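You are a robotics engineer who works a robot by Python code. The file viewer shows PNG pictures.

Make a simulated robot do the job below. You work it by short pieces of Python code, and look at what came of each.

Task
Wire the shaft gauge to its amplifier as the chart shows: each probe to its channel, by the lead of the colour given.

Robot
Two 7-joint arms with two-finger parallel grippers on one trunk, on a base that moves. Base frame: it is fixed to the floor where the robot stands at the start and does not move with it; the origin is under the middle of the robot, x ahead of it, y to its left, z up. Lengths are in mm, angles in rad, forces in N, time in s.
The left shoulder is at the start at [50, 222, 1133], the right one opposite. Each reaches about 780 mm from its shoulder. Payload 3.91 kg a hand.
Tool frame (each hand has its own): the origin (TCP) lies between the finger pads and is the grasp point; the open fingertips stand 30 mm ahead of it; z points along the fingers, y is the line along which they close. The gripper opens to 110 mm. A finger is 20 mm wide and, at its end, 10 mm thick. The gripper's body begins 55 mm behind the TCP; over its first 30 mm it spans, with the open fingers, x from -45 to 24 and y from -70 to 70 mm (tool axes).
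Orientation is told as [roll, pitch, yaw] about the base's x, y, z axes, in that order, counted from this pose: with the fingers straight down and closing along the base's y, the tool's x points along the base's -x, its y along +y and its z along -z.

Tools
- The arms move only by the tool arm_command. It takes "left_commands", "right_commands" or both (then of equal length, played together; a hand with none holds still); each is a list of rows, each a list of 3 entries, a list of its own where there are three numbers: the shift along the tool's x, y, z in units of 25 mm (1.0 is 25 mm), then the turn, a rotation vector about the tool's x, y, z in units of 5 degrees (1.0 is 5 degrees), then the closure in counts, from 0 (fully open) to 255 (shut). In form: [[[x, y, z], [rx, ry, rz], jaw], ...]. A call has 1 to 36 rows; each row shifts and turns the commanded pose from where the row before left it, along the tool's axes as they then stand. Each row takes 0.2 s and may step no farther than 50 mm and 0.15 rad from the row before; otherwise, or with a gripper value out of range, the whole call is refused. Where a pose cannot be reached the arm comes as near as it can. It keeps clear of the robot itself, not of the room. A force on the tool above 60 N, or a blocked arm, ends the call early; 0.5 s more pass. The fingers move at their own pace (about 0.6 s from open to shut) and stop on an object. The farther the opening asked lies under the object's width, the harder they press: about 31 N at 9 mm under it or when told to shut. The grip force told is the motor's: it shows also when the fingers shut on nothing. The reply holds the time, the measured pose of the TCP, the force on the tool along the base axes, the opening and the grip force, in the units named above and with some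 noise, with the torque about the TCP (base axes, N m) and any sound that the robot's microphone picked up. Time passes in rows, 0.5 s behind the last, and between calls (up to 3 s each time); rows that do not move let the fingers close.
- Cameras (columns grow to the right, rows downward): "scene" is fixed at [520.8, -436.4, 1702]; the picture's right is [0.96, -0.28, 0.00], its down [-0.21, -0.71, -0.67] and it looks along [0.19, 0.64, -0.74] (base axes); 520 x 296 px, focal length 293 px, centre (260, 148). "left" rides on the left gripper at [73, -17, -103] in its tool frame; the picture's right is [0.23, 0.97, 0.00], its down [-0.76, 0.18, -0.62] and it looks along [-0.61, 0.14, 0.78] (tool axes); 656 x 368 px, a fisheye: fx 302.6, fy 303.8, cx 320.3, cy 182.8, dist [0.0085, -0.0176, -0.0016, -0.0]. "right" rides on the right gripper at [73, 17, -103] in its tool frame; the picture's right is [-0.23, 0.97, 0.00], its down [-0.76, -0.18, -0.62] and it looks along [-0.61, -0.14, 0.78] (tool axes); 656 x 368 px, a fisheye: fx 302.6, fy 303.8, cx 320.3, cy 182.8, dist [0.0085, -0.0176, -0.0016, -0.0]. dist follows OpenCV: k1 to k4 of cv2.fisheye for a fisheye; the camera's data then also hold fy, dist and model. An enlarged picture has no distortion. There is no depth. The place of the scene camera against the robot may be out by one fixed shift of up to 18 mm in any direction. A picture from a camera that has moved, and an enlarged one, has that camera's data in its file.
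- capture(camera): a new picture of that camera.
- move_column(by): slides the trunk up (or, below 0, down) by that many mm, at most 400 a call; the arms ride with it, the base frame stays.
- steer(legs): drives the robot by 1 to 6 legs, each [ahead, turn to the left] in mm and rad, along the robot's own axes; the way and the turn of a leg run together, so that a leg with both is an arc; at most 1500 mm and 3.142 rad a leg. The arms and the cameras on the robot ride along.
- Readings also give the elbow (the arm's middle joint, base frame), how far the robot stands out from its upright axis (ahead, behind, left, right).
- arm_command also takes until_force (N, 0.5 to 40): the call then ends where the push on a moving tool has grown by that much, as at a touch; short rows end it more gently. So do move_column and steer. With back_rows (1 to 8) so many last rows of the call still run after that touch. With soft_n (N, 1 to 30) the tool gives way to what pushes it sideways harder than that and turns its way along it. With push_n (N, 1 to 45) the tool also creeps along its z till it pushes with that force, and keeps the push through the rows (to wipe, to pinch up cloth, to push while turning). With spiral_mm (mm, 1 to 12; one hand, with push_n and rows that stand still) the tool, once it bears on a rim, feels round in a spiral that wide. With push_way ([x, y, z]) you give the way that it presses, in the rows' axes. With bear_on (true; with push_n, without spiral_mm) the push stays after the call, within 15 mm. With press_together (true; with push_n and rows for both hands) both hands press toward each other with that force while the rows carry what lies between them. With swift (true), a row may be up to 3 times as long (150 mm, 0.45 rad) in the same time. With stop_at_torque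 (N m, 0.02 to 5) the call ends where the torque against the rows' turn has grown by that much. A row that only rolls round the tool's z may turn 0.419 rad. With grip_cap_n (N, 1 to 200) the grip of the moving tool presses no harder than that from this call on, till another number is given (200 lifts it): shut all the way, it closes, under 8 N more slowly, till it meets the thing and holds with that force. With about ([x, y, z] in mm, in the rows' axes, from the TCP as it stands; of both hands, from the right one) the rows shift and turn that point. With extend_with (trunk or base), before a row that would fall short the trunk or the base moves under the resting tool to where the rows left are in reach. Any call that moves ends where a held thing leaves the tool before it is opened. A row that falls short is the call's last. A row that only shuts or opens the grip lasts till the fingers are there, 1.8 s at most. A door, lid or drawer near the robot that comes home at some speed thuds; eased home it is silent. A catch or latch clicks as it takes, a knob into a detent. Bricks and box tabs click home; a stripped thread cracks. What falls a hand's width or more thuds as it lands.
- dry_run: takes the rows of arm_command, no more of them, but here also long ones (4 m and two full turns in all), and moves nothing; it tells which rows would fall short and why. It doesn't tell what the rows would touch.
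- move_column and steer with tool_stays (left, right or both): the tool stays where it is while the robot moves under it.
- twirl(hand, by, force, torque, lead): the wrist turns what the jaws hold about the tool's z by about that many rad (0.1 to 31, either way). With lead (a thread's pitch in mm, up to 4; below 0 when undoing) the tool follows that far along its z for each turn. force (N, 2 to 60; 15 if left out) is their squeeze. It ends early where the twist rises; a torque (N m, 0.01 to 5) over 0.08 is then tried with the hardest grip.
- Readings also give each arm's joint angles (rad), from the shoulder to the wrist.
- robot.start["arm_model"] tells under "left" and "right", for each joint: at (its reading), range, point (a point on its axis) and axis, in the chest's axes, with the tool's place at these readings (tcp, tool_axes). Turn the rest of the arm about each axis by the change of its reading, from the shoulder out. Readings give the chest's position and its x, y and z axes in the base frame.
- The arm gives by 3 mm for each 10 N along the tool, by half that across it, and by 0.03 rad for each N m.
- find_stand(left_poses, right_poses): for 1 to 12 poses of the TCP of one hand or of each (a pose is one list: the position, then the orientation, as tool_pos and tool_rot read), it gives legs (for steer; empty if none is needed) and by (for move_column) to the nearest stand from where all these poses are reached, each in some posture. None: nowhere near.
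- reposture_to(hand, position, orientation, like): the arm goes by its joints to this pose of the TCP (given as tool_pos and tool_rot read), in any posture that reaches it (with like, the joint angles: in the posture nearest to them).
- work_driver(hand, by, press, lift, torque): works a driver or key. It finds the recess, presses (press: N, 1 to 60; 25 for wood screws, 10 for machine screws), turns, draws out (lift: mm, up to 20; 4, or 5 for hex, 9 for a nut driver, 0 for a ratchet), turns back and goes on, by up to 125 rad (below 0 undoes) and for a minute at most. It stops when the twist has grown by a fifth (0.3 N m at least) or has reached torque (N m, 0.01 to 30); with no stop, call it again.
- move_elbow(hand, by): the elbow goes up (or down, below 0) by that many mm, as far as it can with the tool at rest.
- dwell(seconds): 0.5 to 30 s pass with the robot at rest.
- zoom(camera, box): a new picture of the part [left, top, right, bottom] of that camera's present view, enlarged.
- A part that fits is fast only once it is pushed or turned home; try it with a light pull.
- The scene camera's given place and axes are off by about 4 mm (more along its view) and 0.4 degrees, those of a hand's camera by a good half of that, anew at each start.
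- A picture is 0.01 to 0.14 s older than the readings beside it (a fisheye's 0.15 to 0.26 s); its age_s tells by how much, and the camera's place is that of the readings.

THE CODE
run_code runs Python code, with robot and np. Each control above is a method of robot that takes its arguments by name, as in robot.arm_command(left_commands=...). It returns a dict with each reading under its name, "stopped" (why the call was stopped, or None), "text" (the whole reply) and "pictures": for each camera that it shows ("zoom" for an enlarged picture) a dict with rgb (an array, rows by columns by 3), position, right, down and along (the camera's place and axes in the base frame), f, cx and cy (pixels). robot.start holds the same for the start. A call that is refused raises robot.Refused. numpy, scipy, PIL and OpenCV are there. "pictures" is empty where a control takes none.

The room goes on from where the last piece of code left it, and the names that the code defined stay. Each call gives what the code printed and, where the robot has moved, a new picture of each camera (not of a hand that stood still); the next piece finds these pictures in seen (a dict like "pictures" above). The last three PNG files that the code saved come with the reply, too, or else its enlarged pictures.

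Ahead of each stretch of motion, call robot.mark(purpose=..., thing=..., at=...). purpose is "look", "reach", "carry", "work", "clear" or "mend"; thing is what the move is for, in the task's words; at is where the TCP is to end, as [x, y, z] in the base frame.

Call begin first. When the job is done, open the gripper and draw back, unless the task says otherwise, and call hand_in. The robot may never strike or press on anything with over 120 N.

Request:
begin()

```text
The code runs in /workdir/runs/start0.
time: 0.0
left_tool_pos: [316.1, 410.2, 1050.5]
left_tool_rot: [0.0, 0.0, 0.002]
left_wrist_force: [-0.1, 0.4, -0.8]
left_wrist_torque: [-0.03, -0.02, -0.02]
left_finger_gap: 109.7
left_grip_force: 0.1
left_joint angles: [0.309, 1.833, -0.091, 2.035, 1.895, -1.656, 0.426]
left_elbow: [48.3, 510.2, 1212.6]
right_tool_pos: [427.9, -1.6, 1112.9]
right_tool_rot: [0.0, -0.002, 0.0]
right_wrist_force: [-0.1, -0.1, -0.1]
right_wrist_torque: [0.01, -0.01, -0.02]
right_finger_gap: 110.1
right_grip_force: 0.0
right_joint angles: [1.888, 0.204, -1.428, 1.431, -1.285, 1.81, -1.859]
right_elbow: [330.6, -262.8, 1231.6]
trunk travel left (down, up): [-375.0, 107.0]
robot x, y, heading: [0.6, -1.9, -0.0]
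stands out: [472.0, 293.0, 578.0, 325.0]
chest position: [0.1, -0.8, 1133.1]
chest axes: [[1.0, 0.0, 0.0], [0.0, 1.0, 0.0], [0.0, 0.0, 1.0]]
at 0 s; pictures: scene, right, left
```

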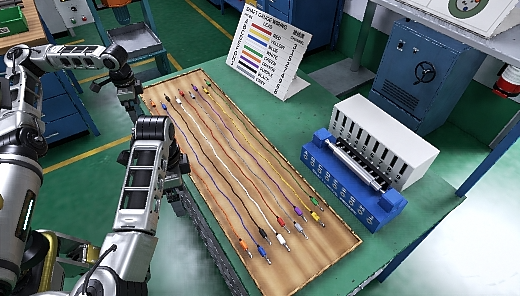

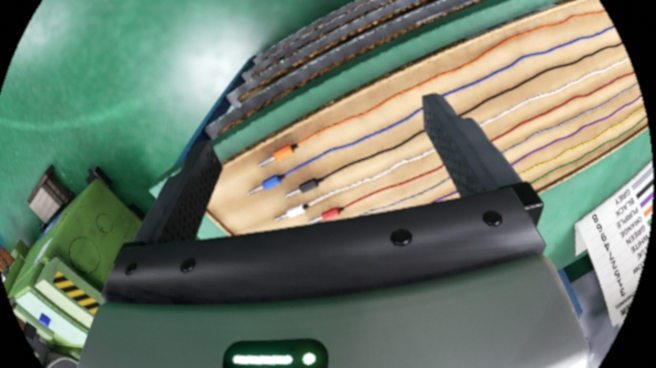

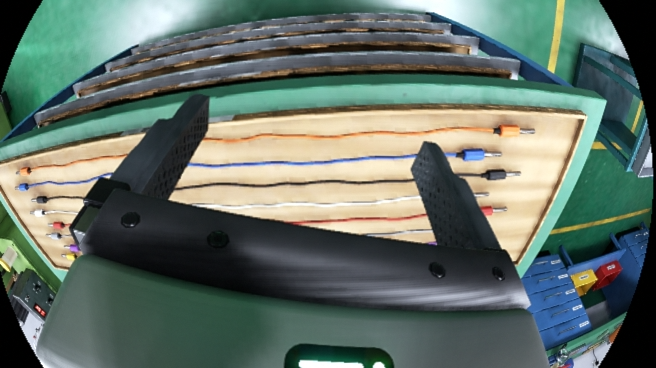

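```python
from PIL import Image
import cv2
def save(p,name,scale=1):
    im=Image.fromarray(np.asarray(p['rgb'],dtype=np.uint8))
    if scale!=1: im=im.resize((int(im.width*scale),int(im.height*scale)),Image.LANCZOS)
    im.save(name)
print(robot.start.keys())
z=robot.zoom(camera='scene',box=[220,0,320,105]); save(z['pictures']['zoom'],'a.png'); print(z['text'])
print({k:(v if k!='rgb' else v.shape) for k,v in z['pictures']['zoom'].items()})
z=robot.zoom(camera='scene',box=[290,85,450,240]); save(z['pictures']['zoom'],'b.png')
z=robot.zoom(camera='scene',box=[130,60,370,296]); save(z['pictures']['zoom'],'c.png')
print(robot.start['arm_model'])
```

```text
dict_keys(['stopped', 'text', 'time', 'left_tool_pos', 'left_tool_rot', 'left_wrist_force', 'left_wrist_torque', 'left_finger_gap', 'left_grip_force', 'left_joint angles', 'left_elbow', 'right_tool_pos', 'right_tool_rot', 'right_wrist_force', 'right_wrist_torque', 'right_finger_gap', 'right_grip_force', 'right_joint angles', 'right_elbow', 'trunk travel left (down, up)', 'robot x, y, heading', 'stands out', 'chest position', 'chest axes', 'pictures', 'arm_model'])
2.82 times; it has an f, cx and cy of its own
{'position': array([ 520.8, -436.4, 1702. ]), 'right': array([ 0.9595, -0.2817,  0.    ]), 'down': array([-0.2098, -0.7147, -0.6672]), 'along': array([ 0.188 ,  0.6402, -0.7448]), 'f': 827.1, 'cx': 231.8, 'cy': 417.2, 'age_s': 0.045, 'rgb': (296, 520, 3)}
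{'left': {'at': [0.3084, 1.83294, -0.09093, 2.0347, 1.89595, -1.65597, 0.42603], 'range': [[-1.15192, 2.96706], [-0.40143, 2.56563], [-2.56563, 2.56563], [0.03491, 2.51327], [-2.86234, 2.86234], [-2.00713, 2.00713], [-3.00197, 3.00197]], 'point': [[50.0, 157.8, 0.0], [50.0, 222.2, 0.0], [43.0, 308.5, 22.0], [46.1, 510.1, 77.8], [137.1, 489.7, 92.1], [314.8, 409.2, 108.8], [314.8, 409.2, 53.8]], 'axis': [[0.0, -1.0, 0.0], [0.9528, 0.0, 0.3036], [0.0787, -0.9658, -0.2469], [0.2056, 0.258, -0.944], [-0.9076, 0.4112, -0.0853], [-0.4126, -0.9109, -0.0004], [-0.0004, -0.0003, 1.0]], 'slides': [False, False, False, False, False, False, False], 'tcp': [314.9, 409.3, -81.2], 'tool_axes': [[-1.0, -0.0006, -0.0004], [-0.0006, 1.0, 0.0003], [0.0004, 0.0003, -1.0]]}, 'right': {'at': [1.8881, 0.20473, -1.42838, 1.43047, -1.28404, 1.8106, -1.85843], 'range': [[-1.15192, 2.96706], [-0.40143, 2.56563], [-2.56563, 2.56563], [0.03491, 2.51327], [-2.86234, 2.86234], [-2.00713, 2.00713], [-3.00197, 3.00197]], 'point': [[50.0, -157.8, 0.0], [50.0, -222.2, 0.0], [133.1, -240.4, 27.3], [329.8, -263.4, 94.9], [373.2, -184.3, 122.3], [427.2, -1.9, 169.0], [427.2, -1.9, 114.0]], 'axis': [[0.0, -1.0, 0.0], [0.312, 0.0, -0.9501], [0.9302, -0.2034, 0.3055], [-0.3363, -0.1389, 0.9315], [0.2757, 0.9312, 0.2384], [-0.9589, 0.2839, -0.0002], [0.0004, 0.0007, -1.0]], 'slides': [False, False, False, False, False, False, False], 'tcp': [427.3, -1.8, -21.0], 'tool_axes': [[-1.0, 0.0002, -0.0004], [0.0002, 1.0, 0.0007], [0.0004, 0.0007, -1.0]]}}
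at 0 s; pictures: a.png, b.png, c.png
```

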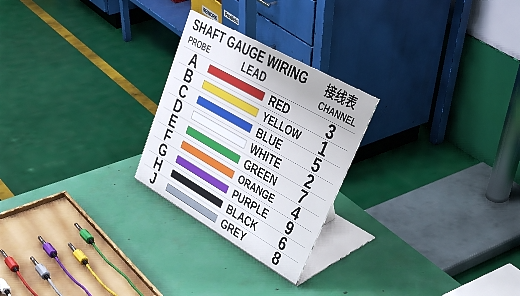

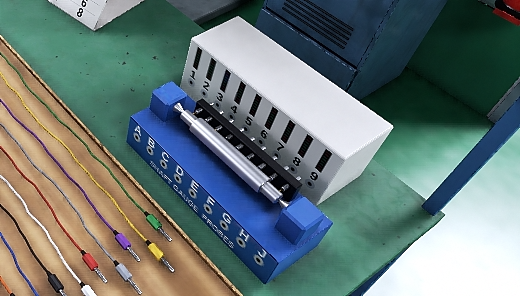

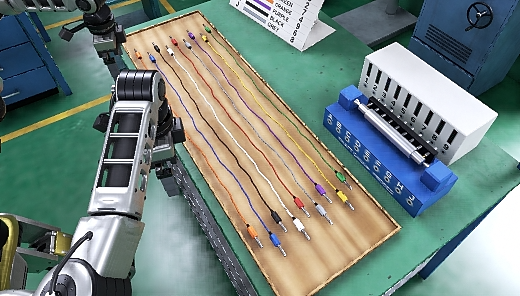

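```python
z=robot.zoom(camera='scene',box=[222,5,312,103]); save(z['pictures']['zoom'],'a.png',2); print(z['text'])
z=robot.zoom(camera='scene',box=[300,130,390,230]); save(z['pictures']['zoom'],'b.png',2); print(z['text'])
z=robot.zoom(camera='scene',box=[322,100,412,190]); save(z['pictures']['zoom'],'c.png',2); print(z['text'])
```

```text
3.02 times; it has an f, cx and cy of its own
2.96 times; it has an f, cx and cy of its own
3.29 times; it has an f, cx and cy of its own
at 0 s; pictures: a.png, b.png, c.png
```

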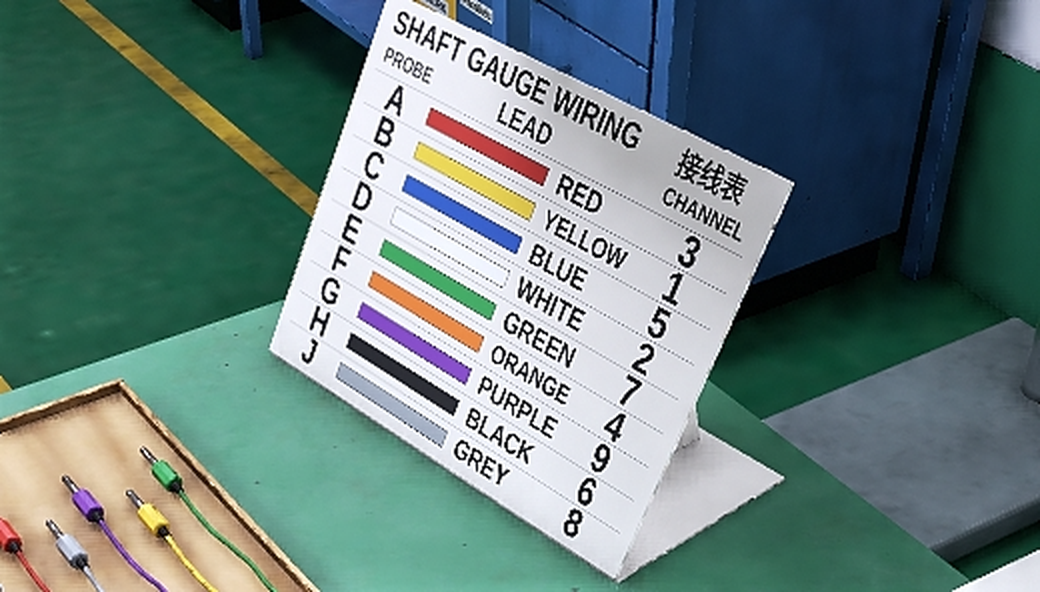

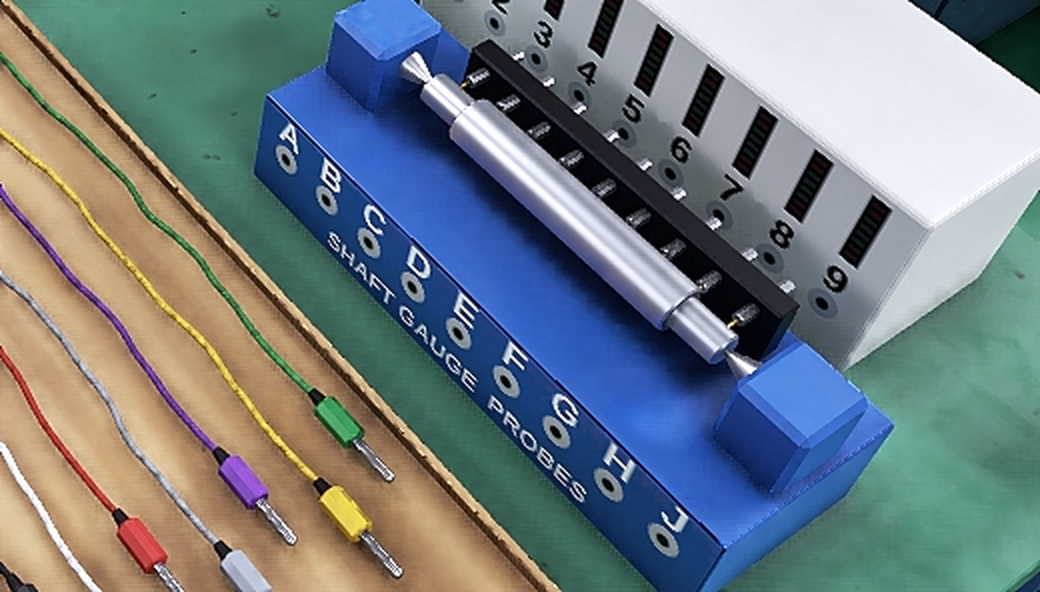

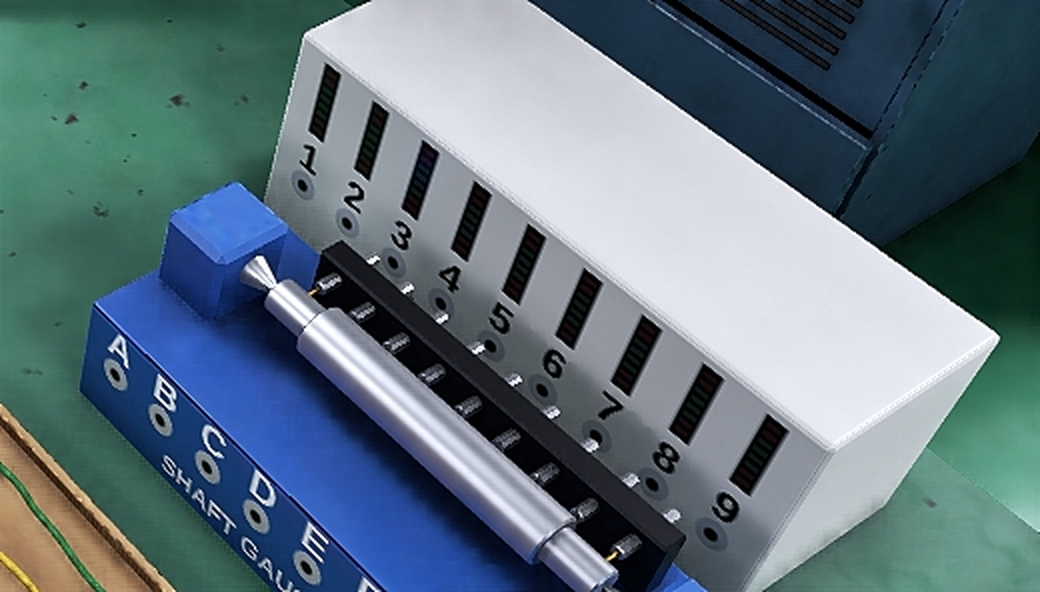

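```python
for c in ['left','right','scene']:
    p=robot.start['pictures'][c]
    print(c,{k:(v if k!='rgb' else v.shape) for k,v in p.items()})
zs=robot.zoom(camera='scene',box=[220,180,340,280])['pictures']['zoom']; save(zs,'a.png',2)
zr=robot.zoom(camera='right',box=[230,130,370,230])['pictures']['zoom']; save(zr,'b.png',2)
zl=robot.zoom(camera='left',box=[430,110,560,230])['pictures']['zoom']; save(zl,'c.png',2)
for p in (zs,zr,zl): print({k:(v if k!='rgb' else v.shape) for k,v in p.items()})
```

```text
left {'position': array([ 242.4,  391.7, 1154.8]), 'right': array([-2.292e-01,  9.734e-01, -1.000e-04]), 'down': array([0.761 , 0.1792, 0.6235]), 'along': array([ 0.6068,  0.1428, -0.7819]), 'f': 302.6, 'cx': 320.3, 'cy': 182.8, 'fy': 303.8, 'dist': array([ 0.0085, -0.0176, -0.0016, -0.    ]), 'model': 'fisheye', 'age_s': 0.192, 'rgb': (368, 656, 3)}
right {'position': array([ 354.8,   15.1, 1215.3]), 'right': array([ 2.273e-01,  9.738e-01, -7.000e-04]), 'down': array([ 0.7617, -0.1774,  0.6232]), 'along': array([ 0.6068, -0.1422, -0.782 ]), 'f': 302.6, 'cx': 320.3, 'cy': 182.8, 'fy': 303.8, 'dist': array([ 0.0085, -0.0176, -0.0016, -0.    ]), 'model': 'fisheye', 'age_s': 0.243, 'rgb': (368, 656, 3)}
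scene {'position': array([ 520.8, -436.4, 1702. ]), 'right': array([ 0.9595, -0.2817,  0.    ]), 'down': array([-0.2098, -0.7147, -0.6672]), 'along': array([ 0.188 ,  0.6402, -0.7448]), 'f': 293.4, 'cx': 260.0, 'cy': 148.0, 'age_s': 0.045, 'rgb': (296, 520, 3)}
{'position': array([ 520.8, -436.4, 1702. ]), 'right': array([ 0.9595, -0.2817,  0.    ]), 'down': array([-0.2098, -0.7147, -0.6672]), 'along': array([ 0.188 ,  0.6402, -0.7448]), 'f': 868.5, 'cx': 200.8, 'cy': -94.7, 'age_s': 0.045, 'rgb': (296, 520, 3)}
{'position': array([ 354.8,   15.1, 1215.3]), 'right': array([ 2.273e-01,  9.738e-01, -7.000e-04]), 'down': array([ 0.7617, -0.1774,  0.6232]), 'along': array([ 0.6068, -0.1422, -0.782 ]), 'f': 1372.3, 'cx': 426.0, 'cy': 341.3, 'age_s': 0.243, 'rgb': (656, 656, 3)}
{'position': array([ 242.4,  391.7, 1154.8]), 'right': array([-2.292e-01,  9.734e-01, -1.000e-04]), 'down': array([0.761 , 0.1792, 0.6235]), 'along': array([ 0.6068,  0.1428, -0.7819]), 'f': 982.8, 'cx': -372.9, 'cy': 384.3, 'age_s': 0.192, 'rgb': (656, 656, 3)}
at 0 s; pictures: a.png, b.png, c.png
```

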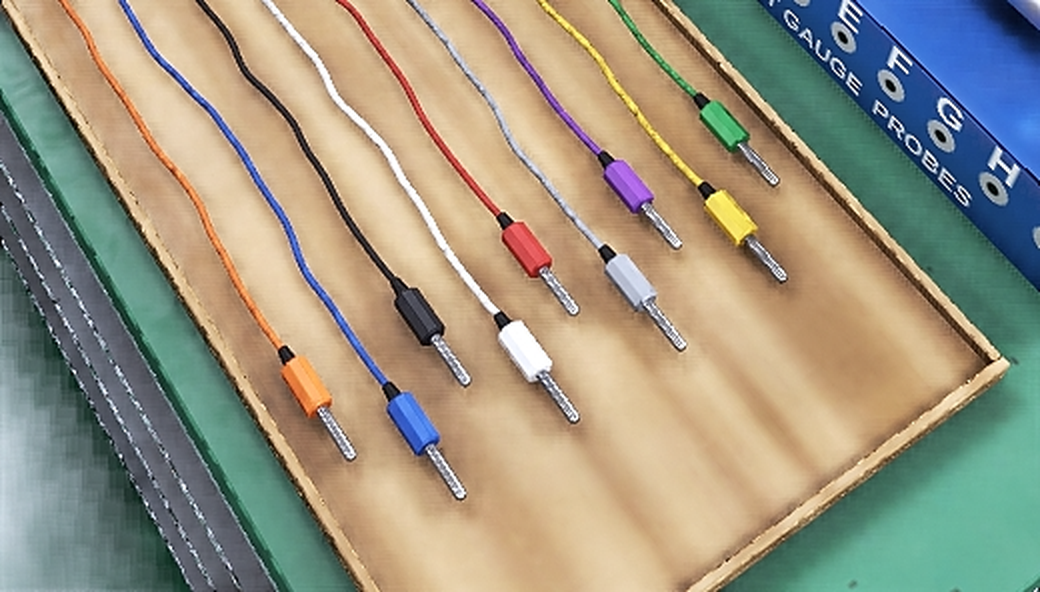

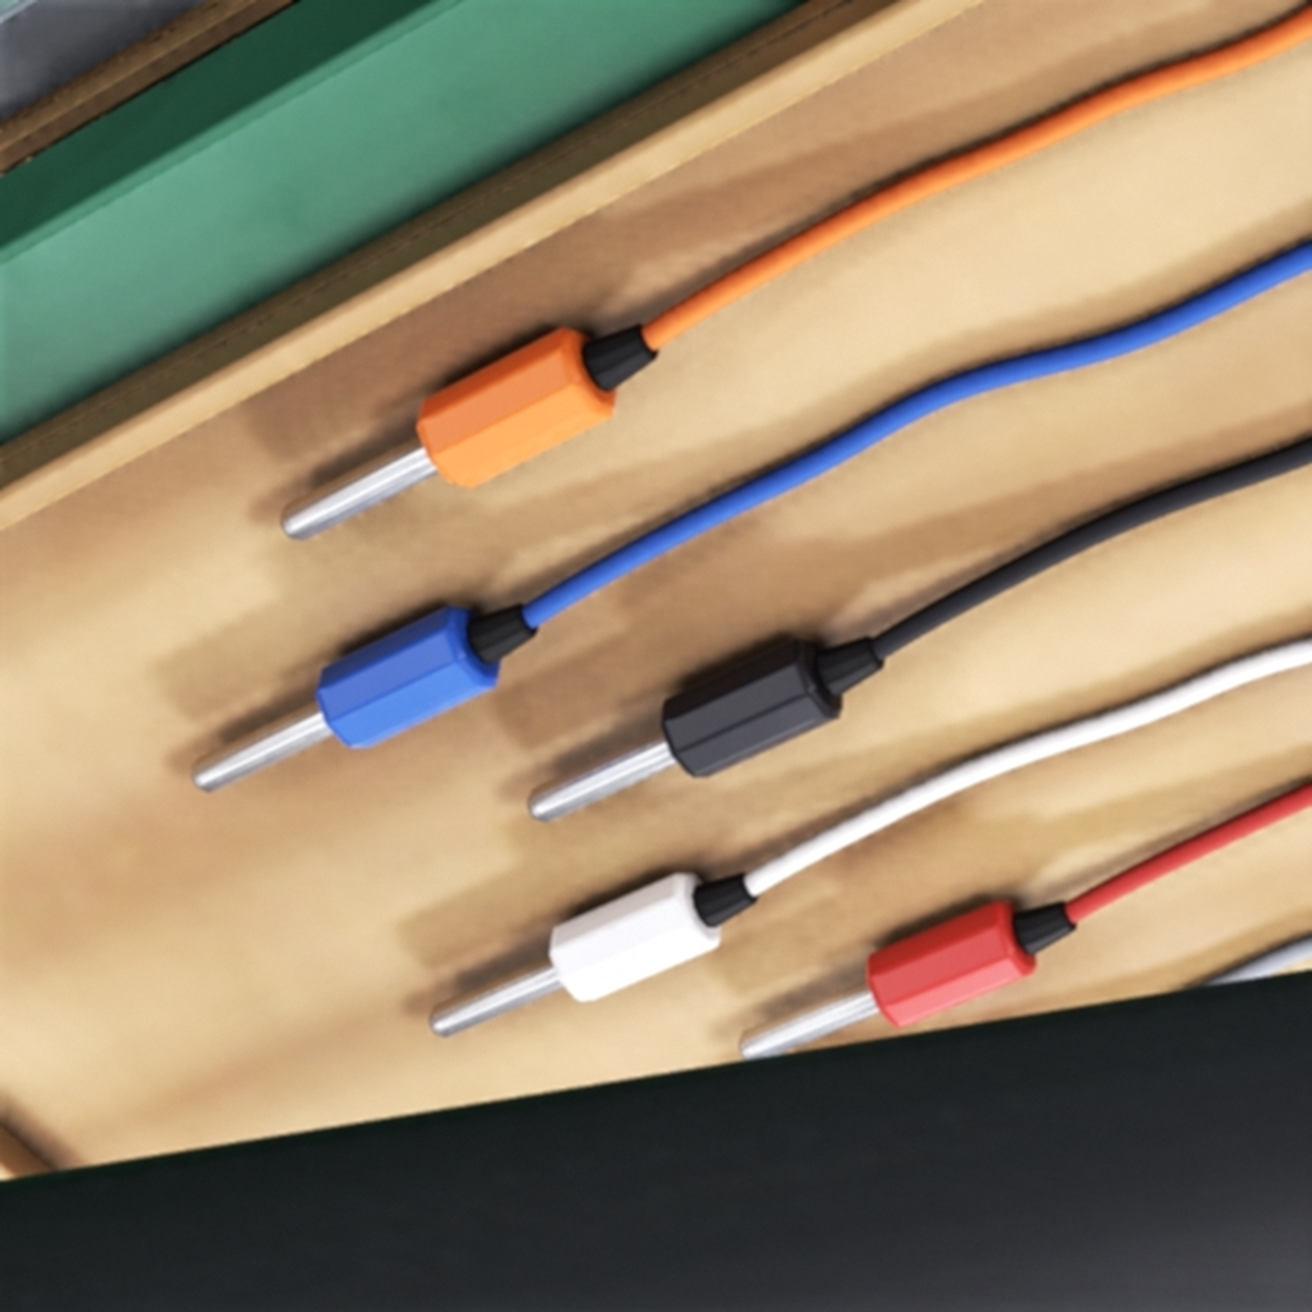

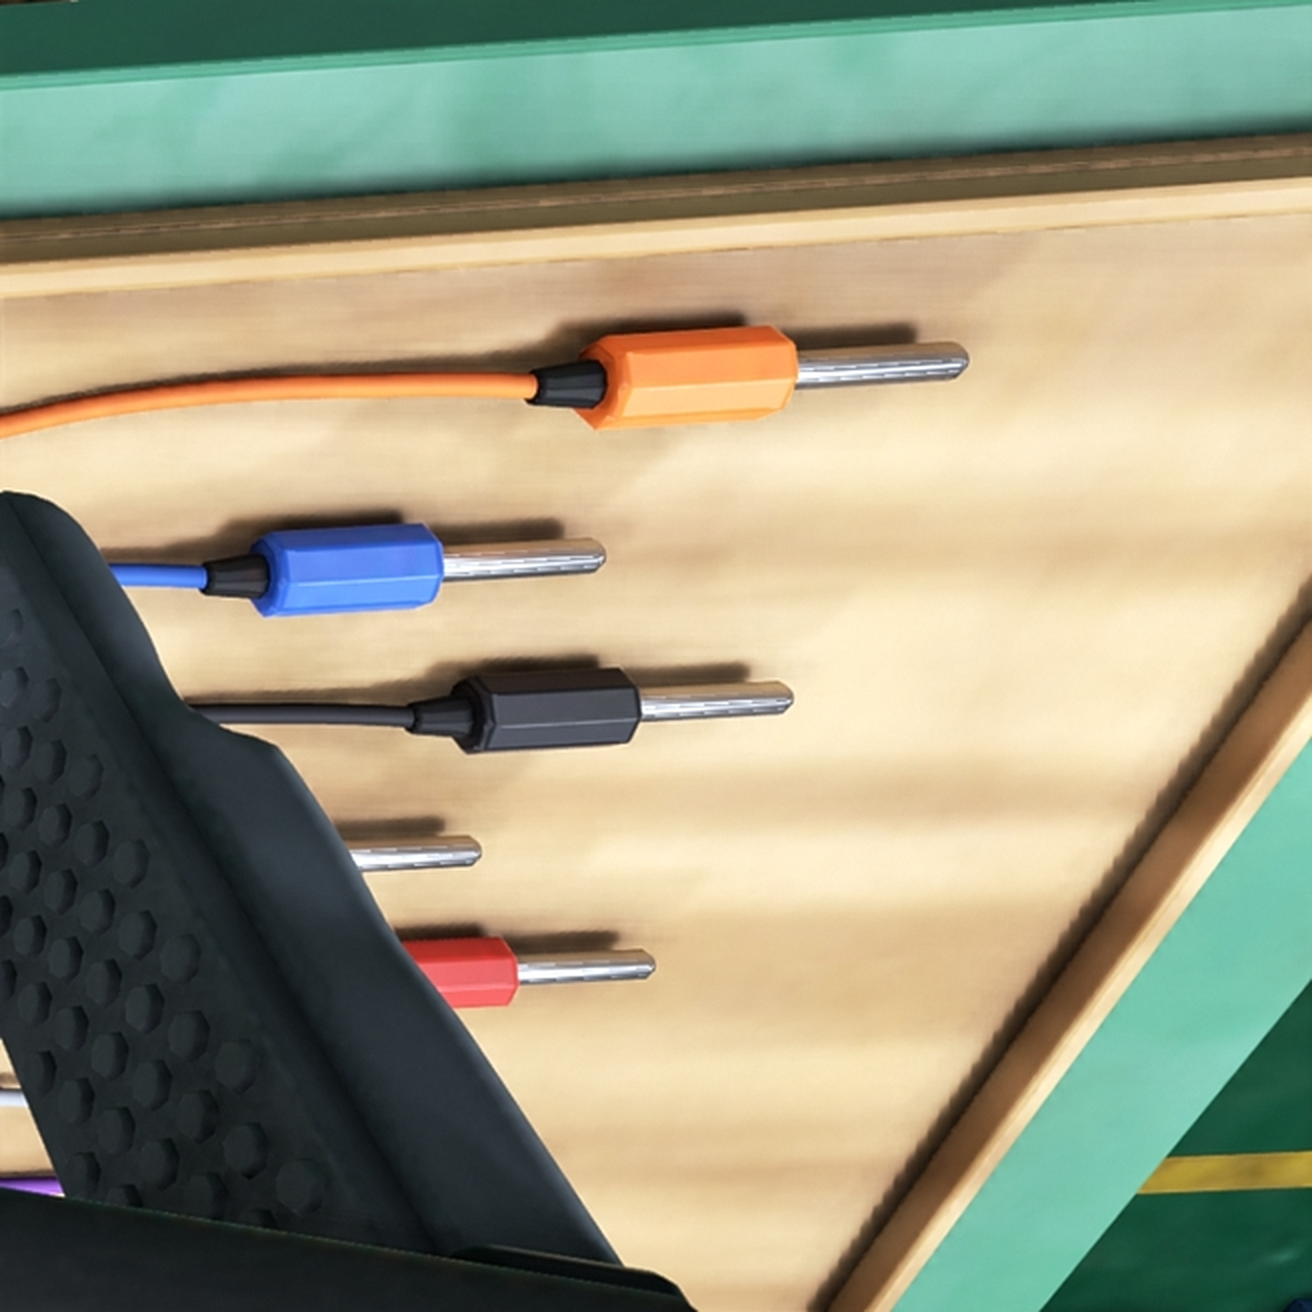

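```python
def ray(p,u,v,s=1):
    u=u/s; v=v/s
    if p.get('model')=='fisheye':
        x=(u-p['cx'])/p['f']; y=(v-p['cy'])/p['fy']
        td=np.hypot(x,y); k=p['dist']; t=td
        for _ in range(20):
            t=td/(1+k[0]*t**2+k[1]*t**4+k[2]*t**6+k[3]*t**8)
        d=np.array([x/td*np.sin(t),y/td*np.sin(t),np.cos(t)])
    else:
        d=np.array([(u-p['cx'])/p['f'],(v-p['cy'])/p['f'],1.])
    w=d[0]*np.array(p['right'])+d[1]*np.array(p['down'])+d[2]*np.array(p['along'])
    return np.array(p['position'],float),w/np.linalg.norm(w)
def proj(p,X,s=1):
    d=np.array(X,float)-p['position']
    x,y,z=d@p['right'],d@p['down'],d@p['along']
    if p.get('model')=='fisheye':
        r=np.hypot(x,y); t=np.arctan2(r,z); k=p['dist']
        td=t*(1+k[0]*t**2+k[1]*t**4+k[2]*t**6+k[3]*t**8)
        return np.array([p['cx']+p['f']*td*x/r,p['cy']+p['fy']*td*y/r])*s
    return np.array([p['cx']+p['f']*x/z,p['cy']+p['f']*y/z])*s
def tri(rays):
    A=np.zeros((3,3));b=np.zeros(3)
    for o,d in rays:
        M=np.eye(3)-np.outer(d,d);A+=M;b+=M@o
    X=np.linalg.solve(A,b)
    return X,[float(np.linalg.norm(np.cross(X-o,d))) for o,d in rays]
def onz(r,z):
    o,d=r; return o+d*(z-o[2])/d[2]
def onplane(r,P,n):
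    o,d=r; return o+d*((np.array(P)-o)@n)/(d@n)
np.set_printoptions(precision=1,suppress=True,linewidth=150)
S={'orange':((351,455),(285,348)),'blue':((461,495),(388,384)),'black':((466,381),(397,279)),'white':((575,418),(500,314)),'red':((575,311),(502,213))}
Rr={'orange':((286,527),(650,337)),'blue':((196,779),(530,616)),'black':((532,808),(878,649)),'white':((434,1025),(750,888)),'red':((743,1048),(1070,914))}
for c in S:
    o=[]
    for i in (0,1):
        X,e=tri([ray(zs,*S[c][i],2),ray(zr,*Rr[c][i],2)]); o.append(X); print(c,X,np.round(e,1))
    print('  len',np.linalg.norm(o[0]-o[1]))
zs2=robot.zoom(camera='scene',box=[135,65,235,125])['pictures']['zoom']; save(zs2,'a.png',2)
```

```text
orange [ 582.  -121.4  870.3] [9.4 9.4]
orange [564.9 -58.  865.2] [9.6 9.6]
  len 65.84427425206285
blue [ 627.4 -154.4  869.7] [9.3 9.3]
blue [610.  -91.  865.9] [9.2 9.2]
  len 65.87963394444346
black [ 647.4 -101.9  868.4] [9.4 9.4]
black [630.9 -37.8 863.7] [9.4 9.4]
  len 66.29543412679746
white [ 693.  -134.7  868.5] [9.2 9.2]
white [676.3 -71.5 864.7] [8.9 8.9]
  len 65.52250968742406
red [713.2 -82.  866.7] [9.2 9.2]
red [696.2 -17.6 863.8] [9.2 9.2]
  len 66.69313631671477
at 0 s; pictures: a.png
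```

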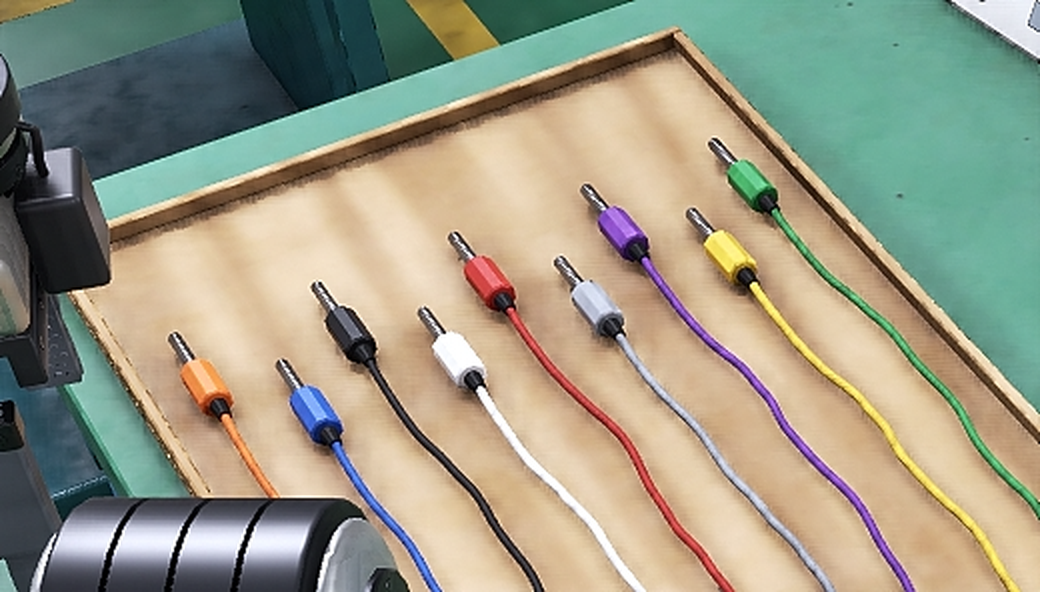

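```python
zl2=robot.zoom(camera='left',box=[0,150,110,280])['pictures']['zoom']; save(zl2,'a.png',2)
print({k:(v if k!='rgb' else v.shape) for k,v in zl2.items()})
zr2=robot.zoom(camera='right',box=[540,0,656,170])['pictures']['zoom']; save(zr2,'b.png',1.5)
```

```text
{'position': array([ 242.4,  391.7, 1154.8]), 'right': array([-0.2,  1. , -0. ]), 'down': array([0.8, 0.2, 0.6]), 'along': array([ 0.6,  0.1, -0.8]), 'f': 280.9, 'cx': 602.3, 'cy': 53.4, 'age_s': 0.192, 'rgb': (656, 656, 3)}
at 0 s; pictures: a.png, b.png
```

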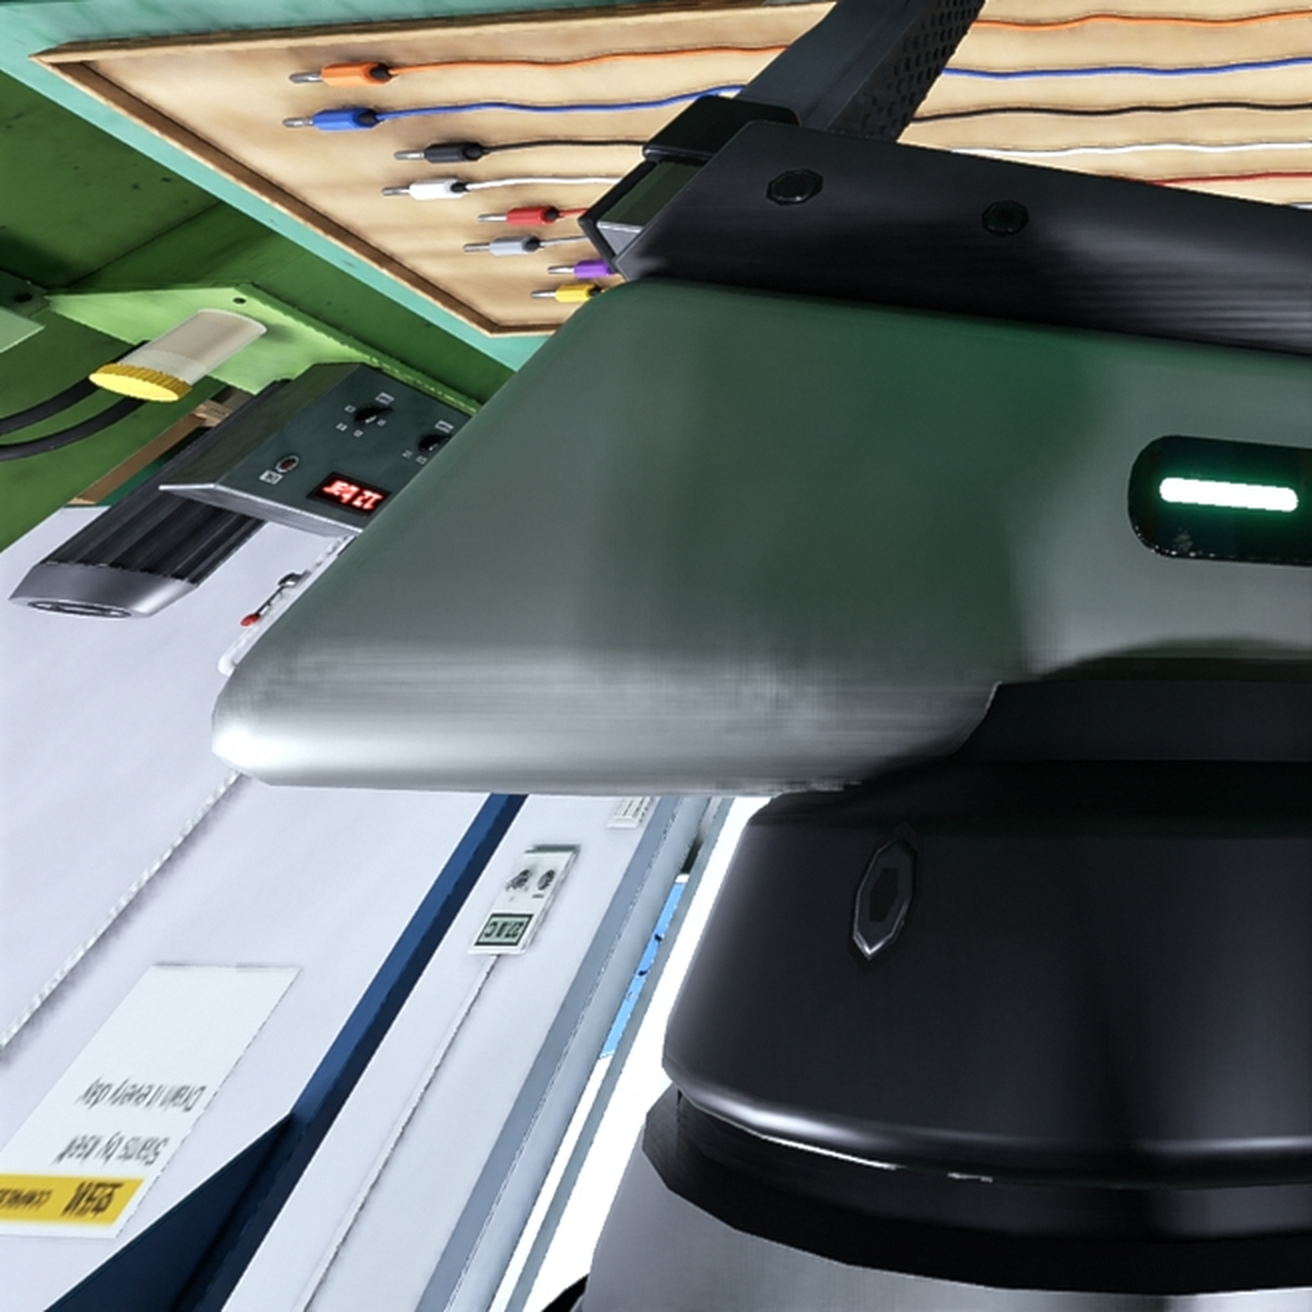

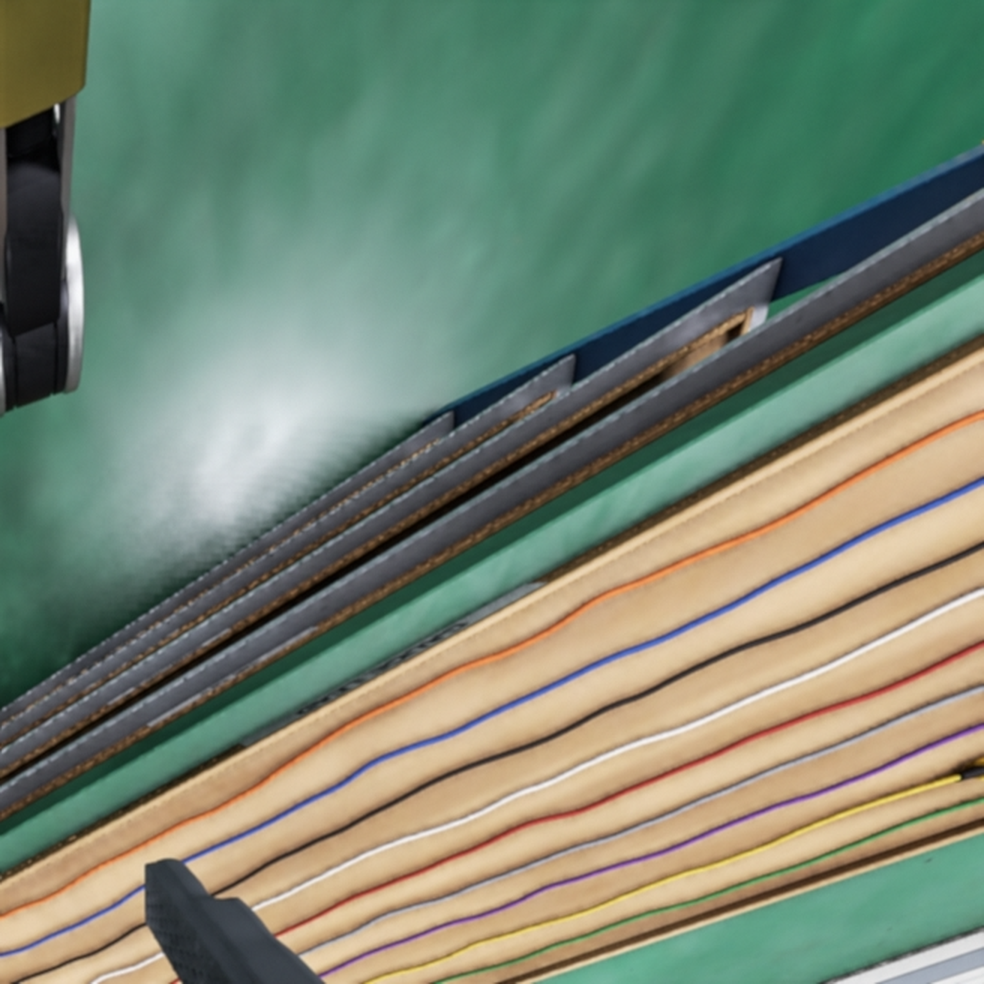

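```python
from scipy.optimize import least_squares
from scipy.spatial.transform import Rotation as Rot
def adj(p,t,r):
    q=dict(p); R=Rot.from_rotvec(r).as_matrix()
    q['position']=np.array(p['position'])+t
    for k in ('right','down','along'): q[k]=R@np.array(p[k])
    return q
L2={'orange':(290,78),'blue':(284,123),'black':(395,155),'white':(383,191),'red':(480,217),'grey':(464,248),'purple':(548,270),'yellow':(532,294)}
S.update({'grey':((682,346),(606,248)),'purple':((678,245),(602,152)),'yellow':((783,278),(703,183)),'green':((776,182),(699,95))})
SL={'orange':((174,335),(224,415)),'blue':((281,362),(334,443)),'black':((317,285),(370,362)),'white':((423,310),(478,389)),'red':((454,235),(509,308)),'grey':((559,260),(616,333)),'purple':((586,187),(643,258)),'yellow':((691,211),(751,283)),'green':((714,141),(774,210))}
LL={'orange':((966,360),(532,387)),'blue':((603,555),(205,577)),'black':((791,697),(410,718)),'white':((479,851),None),'red':((653,964),None)}
obs=[] # name, cam, pic, uv
for c in S:
    for i in (0,1):
        obs.append((('R',c,i),'s',zs,S[c][i])); obs.append((('L',c,i),'s',zs2,SL[c][i]))
        if c in Rr: obs.append((('R',c,i),'r',zr,Rr[c][i]))
        if c in LL and LL[c][i]: obs.append((('L',c,i),'l',zl,LL[c][i]))
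    if c in L2: obs.append((('R',c,0),'l',zl2,L2[c]))
names=sorted(set(o[0] for o in obs)); idx={n:i for i,n in enumerate(names)}
X0=np.array([onz(ray(zs if n[0]=='R' else zs2,*(S if n[0]=='R' else SL)[n[1]][n[2]],2),865)[:2] for n in names])
def res(x):
    cams={'s':(x[0:3],x[3:6]),'r':(x[6:9],x[9:12]),'l':(x[12:15],x[15:18])}
    z=x[18]; P=x[19:].reshape(-1,2); r=[]
    for n,c,p,uv in obs:
        q=adj(p,*cams[c]); r+=list((proj(q,[*P[idx[n]],z],2)-uv)/(2 if p is not zr and p is not zl else 3))
    r+=list(x[0:3]/11)+list(x[3:6]/0.004)+list(x[6:9]/1.5)+list(x[9:12]/0.003)+list(x[12:15]/1.5)+list(x[15:18]/0.003)
    return np.array(r)
sol=least_squares(res,np.r_[np.zeros(18),865,X0.ravel()],x_scale='jac')
x=sol.x; np.set_printoptions(precision=4)
print(x[:19],np.sqrt(np.mean(sol.fun**2)));np.set_printoptions(precision=1)
P=x[19:].reshape(-1,2); PL={}
for s in 'RL':
  for c in S:
    a,b=P[idx[(s,c,0)]],P[idx[(s,c,1)]]; PL[s,c]=(a,b)
    print(s,c,a,b,round(np.linalg.norm(a-b),1),round(np.degrees(np.arctan2(*(a-b)[::-1])),1))
SC=(x[0:3].copy(),x[3:6].copy()); ZP=x[18]
```

```text
[-13.28   -10.1809  -0.3295  -0.0007   0.0008   0.0037   0.6512   0.4014  -0.2114   0.0026  -0.0005   0.0005  -0.4043  -0.2121   0.2175  -0.0009
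  -0.0011  -0.0027 866.2673] 0.40747333208385034
R orange [ 575.7 -125.3] [556.1 -61.3] 66.9 -73.0
R blue [ 621. -158.] [601.5 -94. ] 66.9 -73.1
R black [ 640.  -105.2] [620.8 -41.4] 66.7 -73.3
R white [ 685.6 -137.9] [666.7 -74.5] 66.1 -73.3
R red [704.4 -85.1] [685.4 -21.5] 66.4 -73.4
R grey [ 750.1 -117.4] [732.3 -55.8] 64.2 -73.9
R purple [769.4 -64.7] [750.6  -1. ] 66.4 -73.6
R yellow [814.7 -97.2] [796.3 -34.2] 65.6 -73.7
R green [834.5 -44.6] [815.9  18.2] 65.5 -73.4
L orange [322.  692.8] [342.  627.9] 67.9 107.1
L blue [367.7 659.7] [387.3 595.2] 67.4 106.9
L black [386.8 712.7] [406.6 647.9] 67.8 107.0
L white [432.6 679.8] [451.2 615.6] 66.8 106.1
L red [451.7 732.9] [470.9 669.8] 65.9 106.9
L grey [497.4 699.4] [515.7 637.9] 64.1 106.6
L purple [516.9 753. ] [535.4 689.9] 65.7 106.3
L yellow [562.5 719.9] [580.8 657.1] 65.4 106.3
L green [581.9 773.2] [600.6 709.7] 66.2 106.4
at 0 s; pictures: none, as the robot has not moved
```

```python
def sz(box,name=None,s=2):
    p=robot.zoom(camera='scene',box=box)['pictures']['zoom']
    if name: save(p,name,s)
    return adj(p,*SC)
g1=sz([295,120,375,175],'a.png',2.5)
g2=sz([340,175,425,238],'b.png',2.5)
g3=sz([365,130,450,200],'c.png',2.5)
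```

```text
at 0 s; pictures: a.png, b.png, c.png
```

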